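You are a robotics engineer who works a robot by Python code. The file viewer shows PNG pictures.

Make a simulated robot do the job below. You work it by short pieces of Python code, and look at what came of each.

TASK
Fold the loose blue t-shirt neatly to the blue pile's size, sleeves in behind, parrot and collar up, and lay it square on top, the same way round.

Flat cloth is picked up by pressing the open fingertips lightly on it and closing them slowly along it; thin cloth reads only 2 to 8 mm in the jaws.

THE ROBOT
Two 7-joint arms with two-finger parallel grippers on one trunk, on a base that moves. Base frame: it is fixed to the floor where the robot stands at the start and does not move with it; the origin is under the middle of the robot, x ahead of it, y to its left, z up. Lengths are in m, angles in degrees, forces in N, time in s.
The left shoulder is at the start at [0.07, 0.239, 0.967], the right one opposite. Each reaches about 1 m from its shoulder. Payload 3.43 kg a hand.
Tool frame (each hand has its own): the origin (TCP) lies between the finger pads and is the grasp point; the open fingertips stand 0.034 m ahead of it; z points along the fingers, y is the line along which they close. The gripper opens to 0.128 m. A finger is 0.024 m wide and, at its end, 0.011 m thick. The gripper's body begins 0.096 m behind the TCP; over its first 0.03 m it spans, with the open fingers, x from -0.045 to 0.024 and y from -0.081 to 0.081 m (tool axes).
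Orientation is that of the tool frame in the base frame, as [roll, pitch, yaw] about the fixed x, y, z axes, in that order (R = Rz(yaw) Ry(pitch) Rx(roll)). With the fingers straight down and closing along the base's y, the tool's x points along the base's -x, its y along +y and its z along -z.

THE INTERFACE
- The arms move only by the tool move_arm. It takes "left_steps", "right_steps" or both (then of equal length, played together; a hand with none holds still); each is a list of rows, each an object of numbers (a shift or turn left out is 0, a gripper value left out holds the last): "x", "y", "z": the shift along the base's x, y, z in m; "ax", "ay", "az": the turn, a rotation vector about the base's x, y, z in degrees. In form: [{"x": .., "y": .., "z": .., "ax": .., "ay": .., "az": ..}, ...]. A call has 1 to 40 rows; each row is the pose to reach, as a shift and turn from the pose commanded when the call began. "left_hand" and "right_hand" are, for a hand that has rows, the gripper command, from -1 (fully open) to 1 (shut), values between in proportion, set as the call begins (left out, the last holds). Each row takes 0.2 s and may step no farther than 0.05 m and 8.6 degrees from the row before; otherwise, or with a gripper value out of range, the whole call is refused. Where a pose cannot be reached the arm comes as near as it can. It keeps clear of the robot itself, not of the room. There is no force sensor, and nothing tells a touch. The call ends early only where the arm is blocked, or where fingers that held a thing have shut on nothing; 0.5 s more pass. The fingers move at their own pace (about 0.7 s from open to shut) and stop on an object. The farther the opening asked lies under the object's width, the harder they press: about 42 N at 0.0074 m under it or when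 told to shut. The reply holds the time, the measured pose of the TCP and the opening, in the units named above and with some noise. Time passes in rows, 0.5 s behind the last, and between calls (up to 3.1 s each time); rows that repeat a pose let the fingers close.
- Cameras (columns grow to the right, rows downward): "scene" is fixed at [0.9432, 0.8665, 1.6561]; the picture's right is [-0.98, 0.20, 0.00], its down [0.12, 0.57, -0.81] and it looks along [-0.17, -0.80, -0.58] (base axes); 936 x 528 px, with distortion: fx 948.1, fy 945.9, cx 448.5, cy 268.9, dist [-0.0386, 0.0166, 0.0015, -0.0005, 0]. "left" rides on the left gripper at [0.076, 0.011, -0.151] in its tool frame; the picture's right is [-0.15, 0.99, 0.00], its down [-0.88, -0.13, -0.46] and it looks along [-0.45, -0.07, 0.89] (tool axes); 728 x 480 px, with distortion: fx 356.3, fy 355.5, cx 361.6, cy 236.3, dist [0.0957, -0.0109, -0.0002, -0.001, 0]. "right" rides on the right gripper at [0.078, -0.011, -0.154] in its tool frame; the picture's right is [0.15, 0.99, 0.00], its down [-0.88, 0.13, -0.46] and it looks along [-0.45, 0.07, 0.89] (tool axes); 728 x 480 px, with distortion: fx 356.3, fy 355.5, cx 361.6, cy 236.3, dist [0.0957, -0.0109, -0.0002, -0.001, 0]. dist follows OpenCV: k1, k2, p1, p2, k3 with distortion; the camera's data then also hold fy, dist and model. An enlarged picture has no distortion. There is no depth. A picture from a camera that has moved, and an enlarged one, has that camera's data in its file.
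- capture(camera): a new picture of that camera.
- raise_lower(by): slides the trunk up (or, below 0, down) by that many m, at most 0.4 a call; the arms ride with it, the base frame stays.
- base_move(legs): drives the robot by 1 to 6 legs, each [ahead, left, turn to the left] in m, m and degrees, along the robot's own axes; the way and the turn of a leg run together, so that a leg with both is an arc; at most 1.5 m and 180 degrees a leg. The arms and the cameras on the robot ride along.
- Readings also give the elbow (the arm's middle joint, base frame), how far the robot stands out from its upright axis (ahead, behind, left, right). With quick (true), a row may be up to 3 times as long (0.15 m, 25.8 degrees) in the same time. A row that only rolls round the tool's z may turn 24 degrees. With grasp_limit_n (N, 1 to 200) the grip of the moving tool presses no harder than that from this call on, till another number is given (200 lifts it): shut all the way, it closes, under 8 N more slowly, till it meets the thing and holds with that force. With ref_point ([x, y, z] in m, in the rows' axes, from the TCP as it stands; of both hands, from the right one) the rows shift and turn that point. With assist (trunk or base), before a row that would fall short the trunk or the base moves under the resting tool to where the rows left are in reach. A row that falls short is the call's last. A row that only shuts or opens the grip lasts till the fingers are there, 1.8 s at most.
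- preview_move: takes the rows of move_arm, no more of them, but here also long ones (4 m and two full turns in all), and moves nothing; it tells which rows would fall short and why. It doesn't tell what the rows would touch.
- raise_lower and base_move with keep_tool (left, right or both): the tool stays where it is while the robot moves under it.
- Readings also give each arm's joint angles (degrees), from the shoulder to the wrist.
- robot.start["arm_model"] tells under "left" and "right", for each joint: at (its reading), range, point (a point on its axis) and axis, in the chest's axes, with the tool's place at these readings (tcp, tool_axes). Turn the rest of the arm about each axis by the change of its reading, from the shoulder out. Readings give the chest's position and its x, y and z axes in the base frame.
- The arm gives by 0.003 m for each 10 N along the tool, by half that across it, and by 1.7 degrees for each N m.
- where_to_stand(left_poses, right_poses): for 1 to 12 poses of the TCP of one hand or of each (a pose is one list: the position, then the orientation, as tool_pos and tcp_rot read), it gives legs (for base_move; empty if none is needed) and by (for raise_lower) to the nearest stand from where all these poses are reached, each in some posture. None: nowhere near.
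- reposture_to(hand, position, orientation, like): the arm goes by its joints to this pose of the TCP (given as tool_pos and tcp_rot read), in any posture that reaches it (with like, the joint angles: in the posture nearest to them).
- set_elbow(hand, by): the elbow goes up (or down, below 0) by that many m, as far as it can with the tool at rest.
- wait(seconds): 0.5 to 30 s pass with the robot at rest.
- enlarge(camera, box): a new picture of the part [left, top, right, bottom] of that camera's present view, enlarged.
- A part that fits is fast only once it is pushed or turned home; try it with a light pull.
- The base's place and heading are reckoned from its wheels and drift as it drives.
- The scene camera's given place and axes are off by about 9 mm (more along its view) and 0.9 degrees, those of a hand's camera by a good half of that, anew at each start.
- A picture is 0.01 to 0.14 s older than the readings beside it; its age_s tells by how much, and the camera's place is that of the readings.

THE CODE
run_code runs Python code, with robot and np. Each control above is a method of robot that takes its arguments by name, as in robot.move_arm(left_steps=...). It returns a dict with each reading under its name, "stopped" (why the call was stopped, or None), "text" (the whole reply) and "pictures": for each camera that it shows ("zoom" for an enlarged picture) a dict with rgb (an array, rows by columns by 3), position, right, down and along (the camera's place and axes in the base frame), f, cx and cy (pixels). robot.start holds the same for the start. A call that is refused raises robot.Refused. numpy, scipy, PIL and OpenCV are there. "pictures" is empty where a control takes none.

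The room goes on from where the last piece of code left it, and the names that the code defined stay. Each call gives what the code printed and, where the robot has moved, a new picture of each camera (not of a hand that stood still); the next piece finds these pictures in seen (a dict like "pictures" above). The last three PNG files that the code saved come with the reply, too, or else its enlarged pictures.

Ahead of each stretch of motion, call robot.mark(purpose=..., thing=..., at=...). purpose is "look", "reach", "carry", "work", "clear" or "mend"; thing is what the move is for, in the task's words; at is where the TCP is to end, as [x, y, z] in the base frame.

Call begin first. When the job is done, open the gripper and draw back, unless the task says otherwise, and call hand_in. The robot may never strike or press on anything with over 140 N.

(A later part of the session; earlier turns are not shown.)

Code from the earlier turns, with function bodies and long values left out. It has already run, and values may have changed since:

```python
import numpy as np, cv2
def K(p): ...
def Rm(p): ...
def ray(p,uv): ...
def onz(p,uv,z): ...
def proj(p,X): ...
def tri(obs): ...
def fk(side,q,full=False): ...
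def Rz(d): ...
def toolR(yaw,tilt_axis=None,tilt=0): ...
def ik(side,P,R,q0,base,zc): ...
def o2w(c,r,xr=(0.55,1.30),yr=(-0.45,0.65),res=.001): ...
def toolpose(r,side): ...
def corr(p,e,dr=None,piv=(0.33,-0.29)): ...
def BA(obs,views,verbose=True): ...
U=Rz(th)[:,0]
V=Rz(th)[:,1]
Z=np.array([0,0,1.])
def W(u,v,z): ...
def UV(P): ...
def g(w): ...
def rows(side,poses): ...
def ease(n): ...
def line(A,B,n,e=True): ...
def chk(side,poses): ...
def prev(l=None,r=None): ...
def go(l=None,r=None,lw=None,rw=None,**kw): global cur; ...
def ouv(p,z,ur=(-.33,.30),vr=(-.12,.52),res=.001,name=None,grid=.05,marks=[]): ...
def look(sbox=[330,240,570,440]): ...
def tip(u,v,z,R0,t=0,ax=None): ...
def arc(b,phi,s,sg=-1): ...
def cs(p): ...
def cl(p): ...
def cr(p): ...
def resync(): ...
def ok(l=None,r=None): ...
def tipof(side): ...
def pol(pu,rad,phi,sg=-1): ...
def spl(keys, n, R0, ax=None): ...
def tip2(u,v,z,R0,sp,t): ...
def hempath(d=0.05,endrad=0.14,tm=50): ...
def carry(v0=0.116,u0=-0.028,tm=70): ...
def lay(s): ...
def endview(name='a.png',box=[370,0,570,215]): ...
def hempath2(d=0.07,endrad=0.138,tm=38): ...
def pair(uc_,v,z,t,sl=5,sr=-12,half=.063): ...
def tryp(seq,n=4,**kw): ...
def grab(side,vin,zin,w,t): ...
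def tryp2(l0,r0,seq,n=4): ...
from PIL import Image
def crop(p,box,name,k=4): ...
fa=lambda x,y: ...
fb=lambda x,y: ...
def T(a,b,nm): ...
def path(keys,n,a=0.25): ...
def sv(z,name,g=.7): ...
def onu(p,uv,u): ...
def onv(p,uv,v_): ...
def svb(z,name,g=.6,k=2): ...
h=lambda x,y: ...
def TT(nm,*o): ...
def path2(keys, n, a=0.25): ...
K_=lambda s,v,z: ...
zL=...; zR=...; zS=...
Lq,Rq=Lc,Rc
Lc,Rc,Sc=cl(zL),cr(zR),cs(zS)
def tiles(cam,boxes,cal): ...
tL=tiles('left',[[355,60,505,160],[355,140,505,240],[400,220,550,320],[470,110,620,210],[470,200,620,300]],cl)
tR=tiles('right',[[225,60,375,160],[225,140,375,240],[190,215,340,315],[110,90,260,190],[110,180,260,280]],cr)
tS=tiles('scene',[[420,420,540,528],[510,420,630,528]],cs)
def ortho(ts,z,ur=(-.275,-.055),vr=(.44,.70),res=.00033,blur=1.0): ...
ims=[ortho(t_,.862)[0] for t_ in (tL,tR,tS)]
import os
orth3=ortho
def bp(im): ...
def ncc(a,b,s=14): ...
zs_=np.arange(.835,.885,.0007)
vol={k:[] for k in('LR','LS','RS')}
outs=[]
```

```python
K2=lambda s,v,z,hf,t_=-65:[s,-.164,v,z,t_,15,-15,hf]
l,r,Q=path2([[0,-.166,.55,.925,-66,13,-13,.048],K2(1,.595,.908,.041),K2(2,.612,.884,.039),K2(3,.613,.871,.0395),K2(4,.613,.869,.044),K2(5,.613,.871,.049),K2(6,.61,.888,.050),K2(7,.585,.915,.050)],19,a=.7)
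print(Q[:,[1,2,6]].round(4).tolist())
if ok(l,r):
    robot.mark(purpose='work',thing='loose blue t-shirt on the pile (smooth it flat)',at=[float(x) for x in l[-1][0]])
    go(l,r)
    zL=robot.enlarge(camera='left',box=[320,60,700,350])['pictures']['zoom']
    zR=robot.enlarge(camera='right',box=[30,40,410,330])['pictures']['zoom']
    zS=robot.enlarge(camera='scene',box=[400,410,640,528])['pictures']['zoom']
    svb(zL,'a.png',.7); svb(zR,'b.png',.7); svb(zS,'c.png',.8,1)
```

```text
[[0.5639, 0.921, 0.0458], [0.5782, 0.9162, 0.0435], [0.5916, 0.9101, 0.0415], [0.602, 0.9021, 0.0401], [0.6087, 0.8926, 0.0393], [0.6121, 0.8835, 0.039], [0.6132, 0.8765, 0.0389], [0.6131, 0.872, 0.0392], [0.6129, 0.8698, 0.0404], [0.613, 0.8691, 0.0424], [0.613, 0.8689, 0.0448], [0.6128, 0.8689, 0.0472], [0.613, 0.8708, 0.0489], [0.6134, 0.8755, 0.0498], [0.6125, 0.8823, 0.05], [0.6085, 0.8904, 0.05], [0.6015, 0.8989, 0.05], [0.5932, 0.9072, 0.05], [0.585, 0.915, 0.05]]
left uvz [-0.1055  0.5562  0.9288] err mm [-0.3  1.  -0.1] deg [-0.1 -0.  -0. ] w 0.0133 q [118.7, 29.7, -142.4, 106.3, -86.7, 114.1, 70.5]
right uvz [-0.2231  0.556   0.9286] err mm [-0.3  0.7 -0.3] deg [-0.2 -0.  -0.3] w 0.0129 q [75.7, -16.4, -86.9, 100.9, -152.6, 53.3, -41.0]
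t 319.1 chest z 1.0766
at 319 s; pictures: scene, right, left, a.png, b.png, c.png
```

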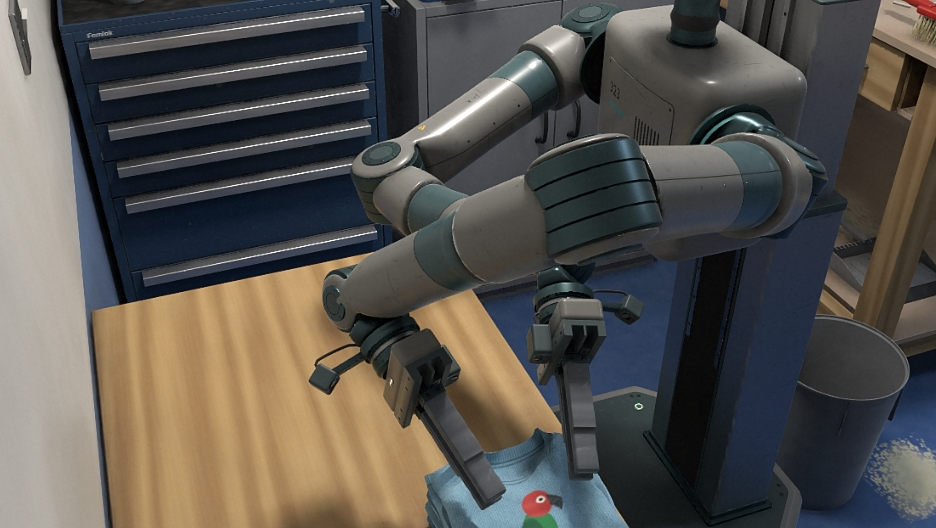

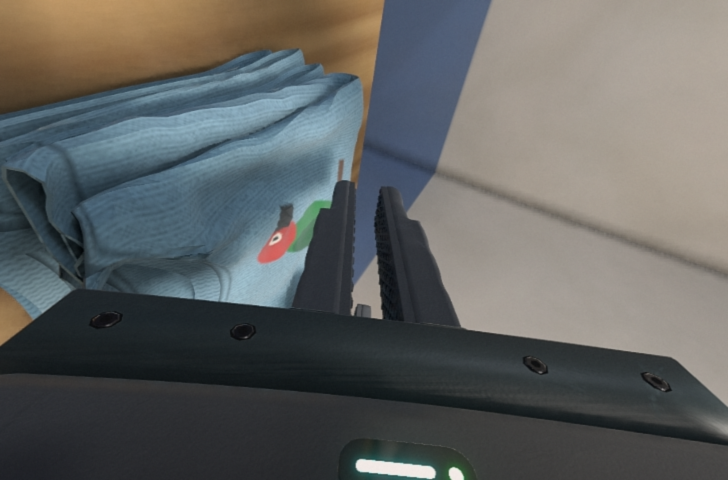

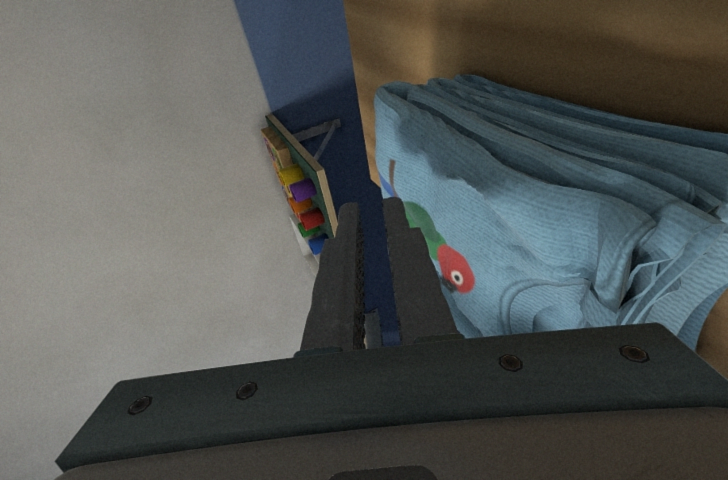

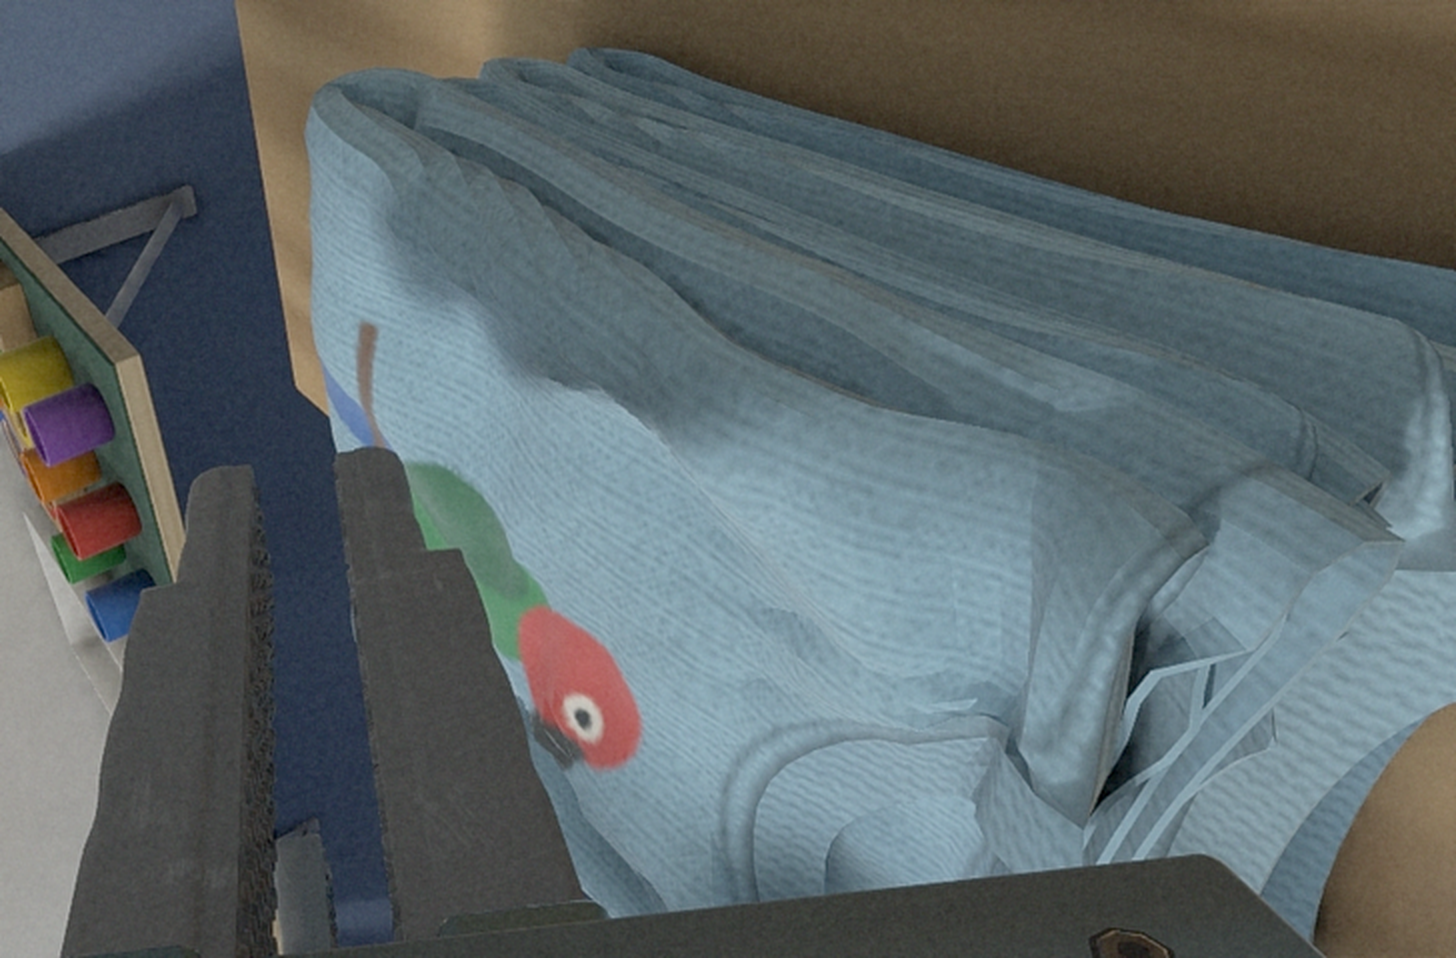

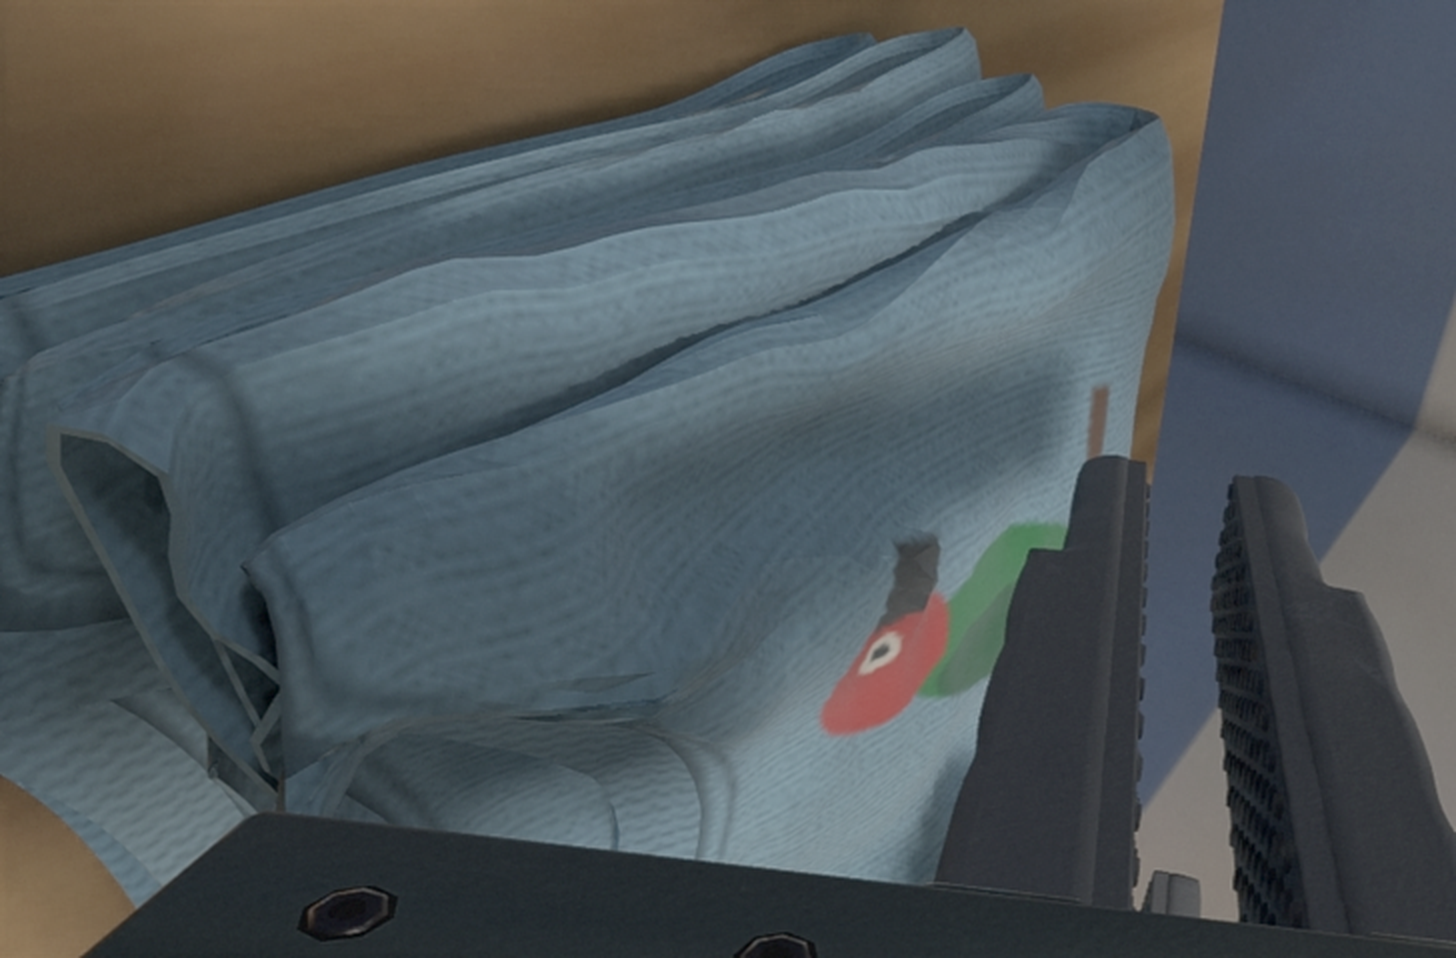

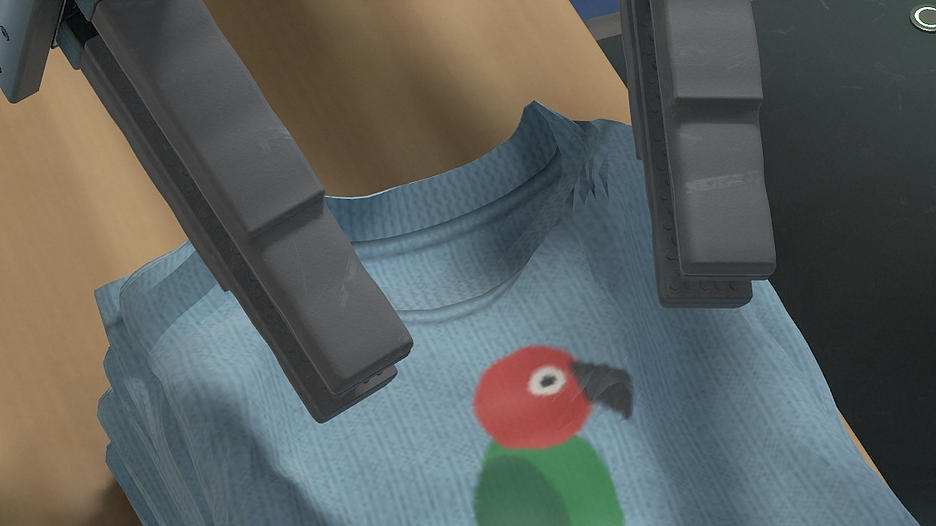

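```python
Lq,Rq=Lc,Rc
Lc,Rc,Sc=cl(zL),cr(zR),cs(zS)
TT('eye',(Lc,h(583,718)),(Rc,h(881,652)),(Sc,(548,380)))
TT('far hem corner',(Lc,h(1400,541)),(Sc,(94,291)))
TT('far shoulder',(Lc,h(1207,543)),(Sc,(121,288)))
TT('near hem corner (2 poses)',(Rc,h(55,430)),(Rq,h(322,264)))
TT('near shoulder (2 poses)',(Rc,h(245,568)),(Rq,h(460,398)))
for z in (.855,.86,.865,.87):
    a=UV(onz(Lc,h(368,326),z)); b=UV(onz(Rc,h(1101,388),z))
    print(z,'far fold top',UV(onz(Lc,h(320,88),z)),'near fold top',UV(onz(Rc,h(1155,113),z)),'perch',a,b,round(a[0]-b[0],4))
```

```text
eye [-0.1756  0.5676  0.8672] [0.0025, 0.0013, 0.0022]
far hem corner [-0.0749  0.4731  0.8413] [0.0017, 0.0017]
far shoulder [-0.0789  0.4848  0.8521] [0.0008, 0.0008]
near hem corner (2 poses) [-0.2595  0.4746  0.8414] [0.0004, 0.0004]
near shoulder (2 poses) [-0.2431  0.4805  0.8507] [0.0001, 0.0001]
0.855 far fold top [-0.079   0.6839  0.855 ] near fold top [-0.2451  0.6832  0.855 ] perch [-0.1357  0.6721  0.855 ] [-0.1801  0.6725  0.855 ] 0.0444
0.86 far fold top [-0.075  0.674  0.86 ] near fold top [-0.2489  0.6724  0.86  ] perch [-0.1295  0.6627  0.86  ] [-0.1867  0.6621  0.86  ] 0.0572
0.865 far fold top [-0.071   0.6642  0.865 ] near fold top [-0.2527  0.6616  0.865 ] perch [-0.1232  0.6534  0.865 ] [-0.1932  0.6517  0.865 ] 0.07
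0.87 far fold top [-0.067   0.6544  0.87  ] near fold top [-0.2565  0.6508  0.87  ] perch [-0.117  0.644  0.87 ] [-0.1998  0.6414  0.87  ] 0.0828
at 319 s; pictures: none, as the robot has not moved
```

```python
l,r,Q=path2([K2(0,.585,.915,.050),[1,-.16,.555,.985,-60,12,-12,.062],[2,-.15,.49,1.04,-50,8,-9,.078],[3,-.14,.42,1.07,-40,6,-7,.09]],10,a=.8)
print(Q[:,[1,2,3]].round(3).tolist())
if ok(l,r):
    robot.mark(purpose='clear',thing='blue pile with the folded t-shirt',at=[float(x) for x in l[-1][0]])
    go(l,r,lw=.08,rw=.08,grasp_limit_n=200)
```

```text
[[0.58, 0.933, -64.044], [0.572, 0.954, -62.823], [0.562, 0.975, -61.106], [0.546, 0.996, -58.613], [0.526, 1.016, -55.375], [0.502, 1.033, -51.805], [0.479, 1.046, -48.356], [0.457, 1.056, -45.246], [0.438, 1.064, -42.467], [0.42, 1.07, -40.0]]
left uvz [-0.0461  0.3989  1.0956] err mm [ 0.3  0.6 -0.3] deg [0.  0.2 0.2] w 0.0803 q [133.0, 21.2, -126.5, 91.5, -68.9, 111.0, 53.1]
right uvz [-0.2346  0.3991  1.0956] err mm [-0.5  0.8 -0.3] deg [-0.  -0.1  0.1] w 0.0803 q [103.7, -3.9, -70.1, 107.7, -95.4, 70.7, -60.2]
t 321.7 chest z 1.0774
at 322 s; pictures: scene, right, left
```

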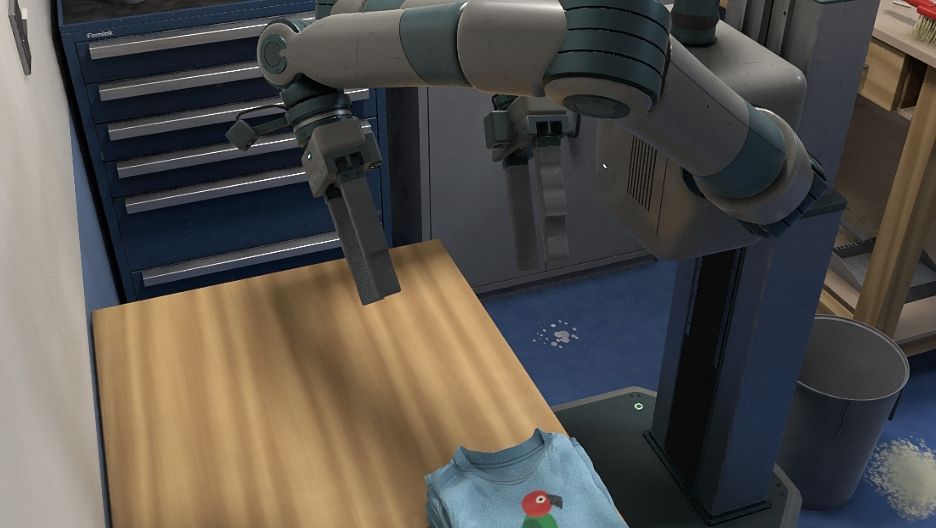

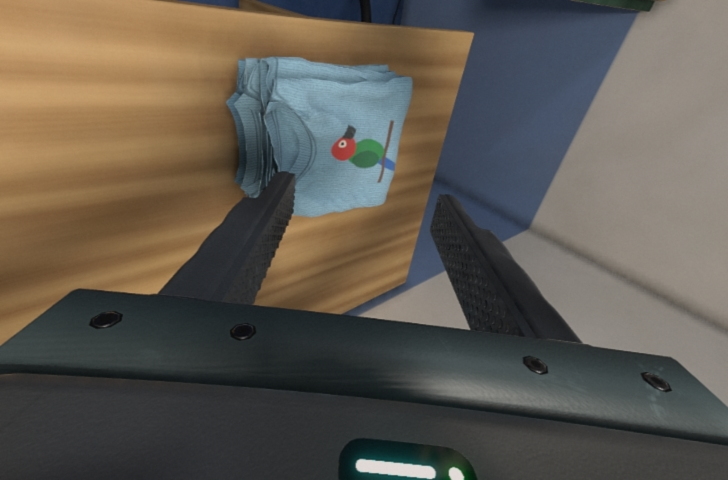

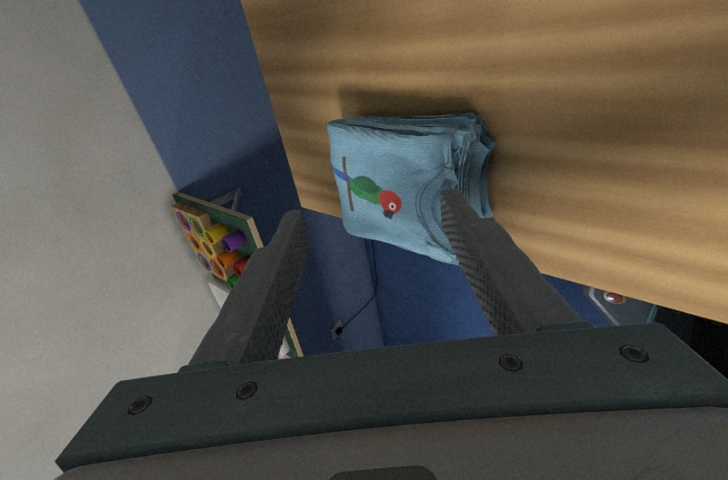

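```python
zL=robot.enlarge(camera='left',box=[300,95,525,280])['pictures']['zoom']
zR=robot.enlarge(camera='right',box=[205,45,435,230])['pictures']['zoom']
svb(zL,'a.png',.7); svb(zR,'b.png',.8)
ur=(-.29,-.04); vr=(.42,.72); res=.0005
outs=[]
for p in (cl(zL),cr(zR)):
    im=(np.clip(orth3([p],.853,ur,vr,res,.6)[0]/255,0,1)**.8*255).astype('u1').copy()
    px=lambda u,v:(int((v-vr[0])/res),int((u-ur[0])/res))
    cv2.rectangle(im,px(-.253,.453),px(-.072,.678),(255,255,0),1)
    outs.append(im)
Image.fromarray(np.hstack(outs)).save('c.png')
```

```text
at 322 s; pictures: a.png, b.png, c.png
```

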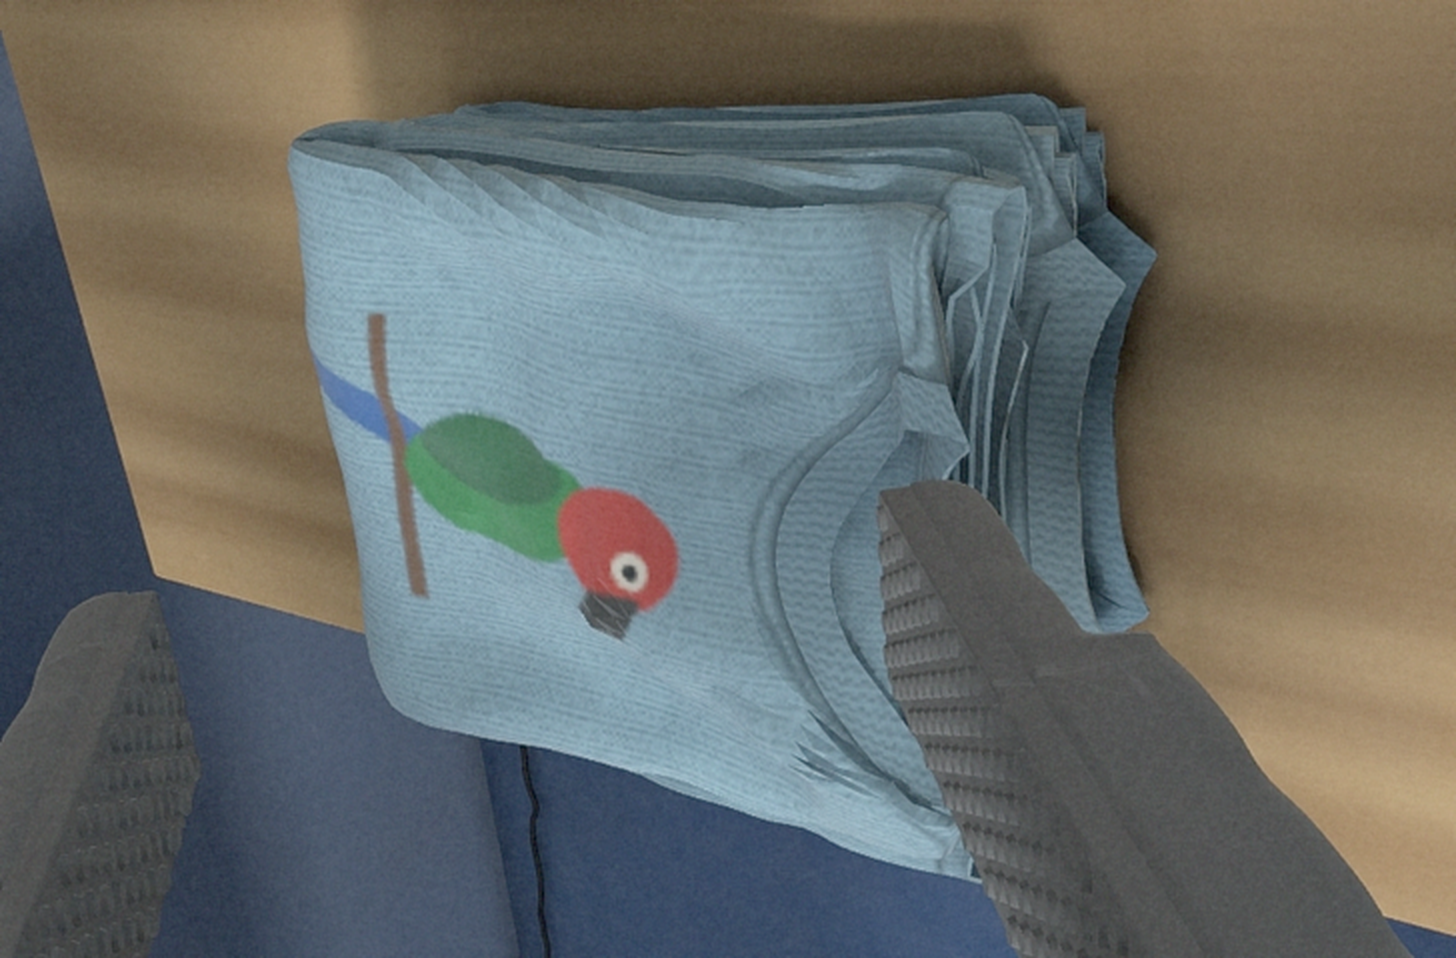

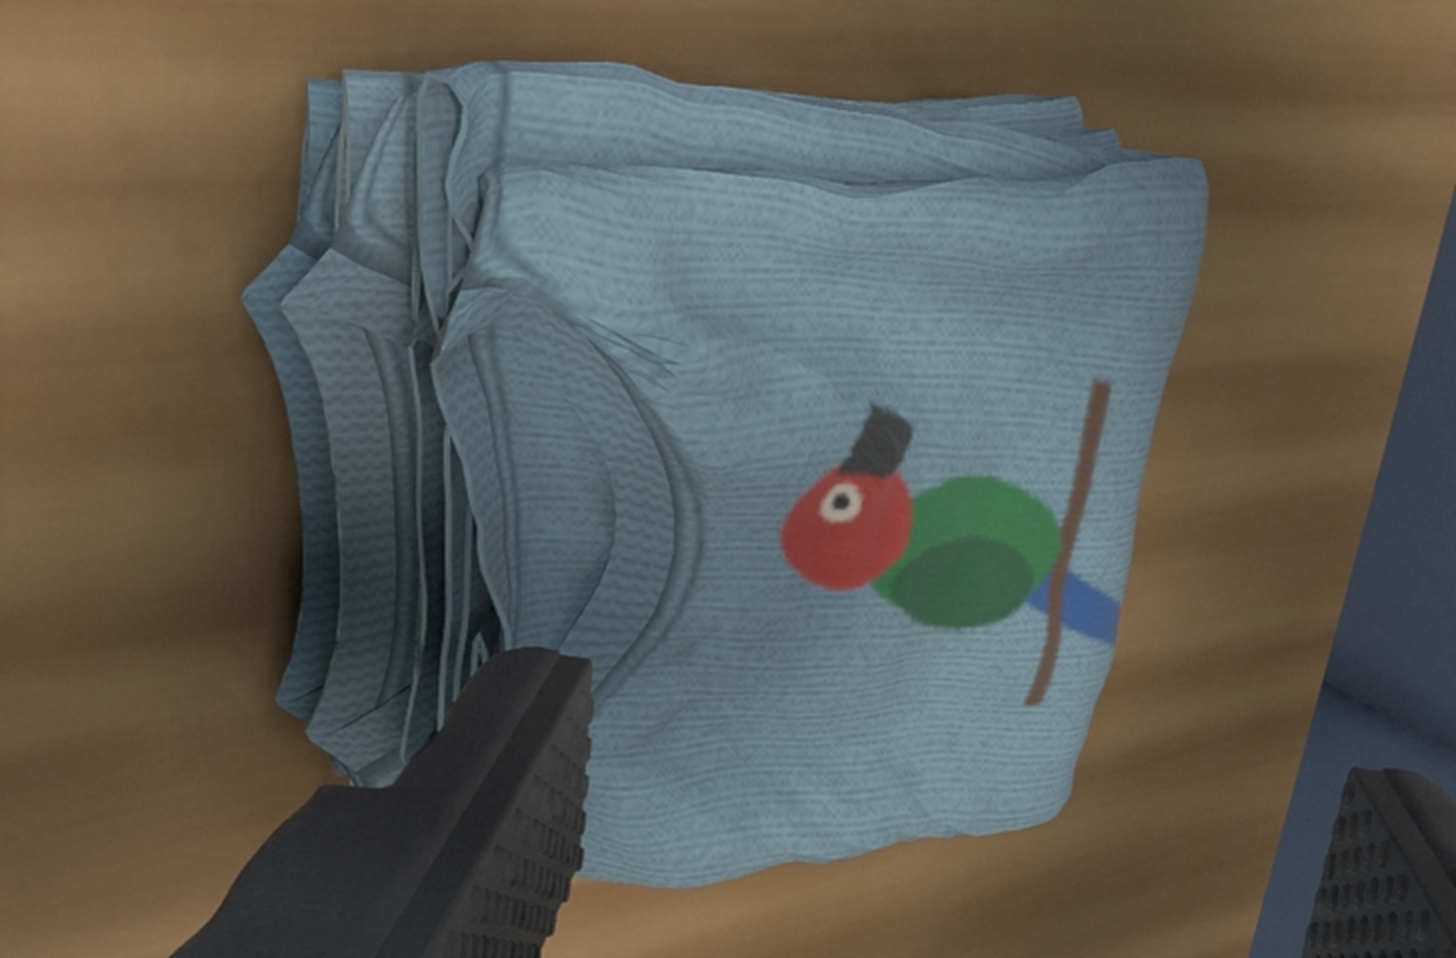

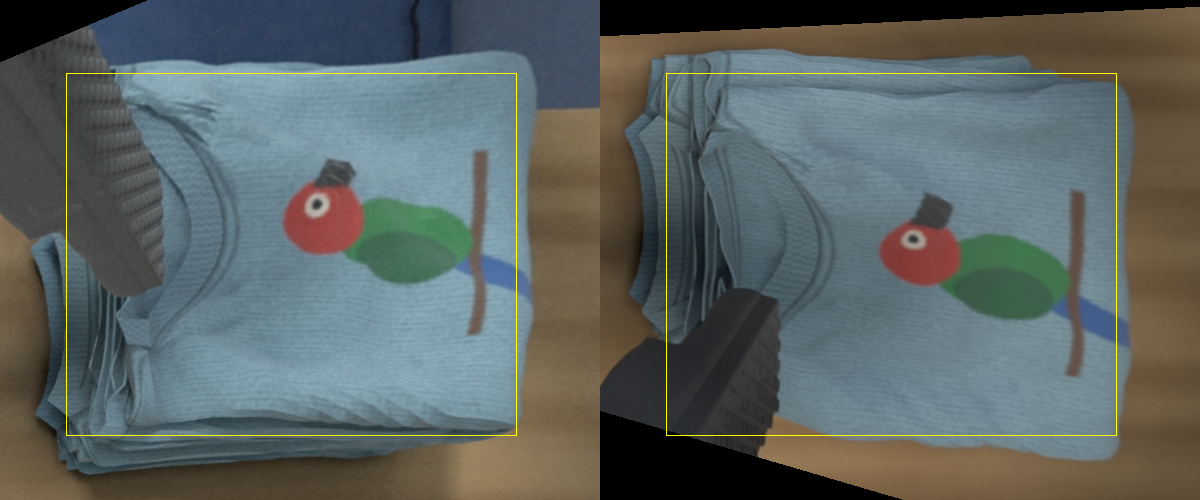

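Request:
hand_in()

```text
Handed in.
```

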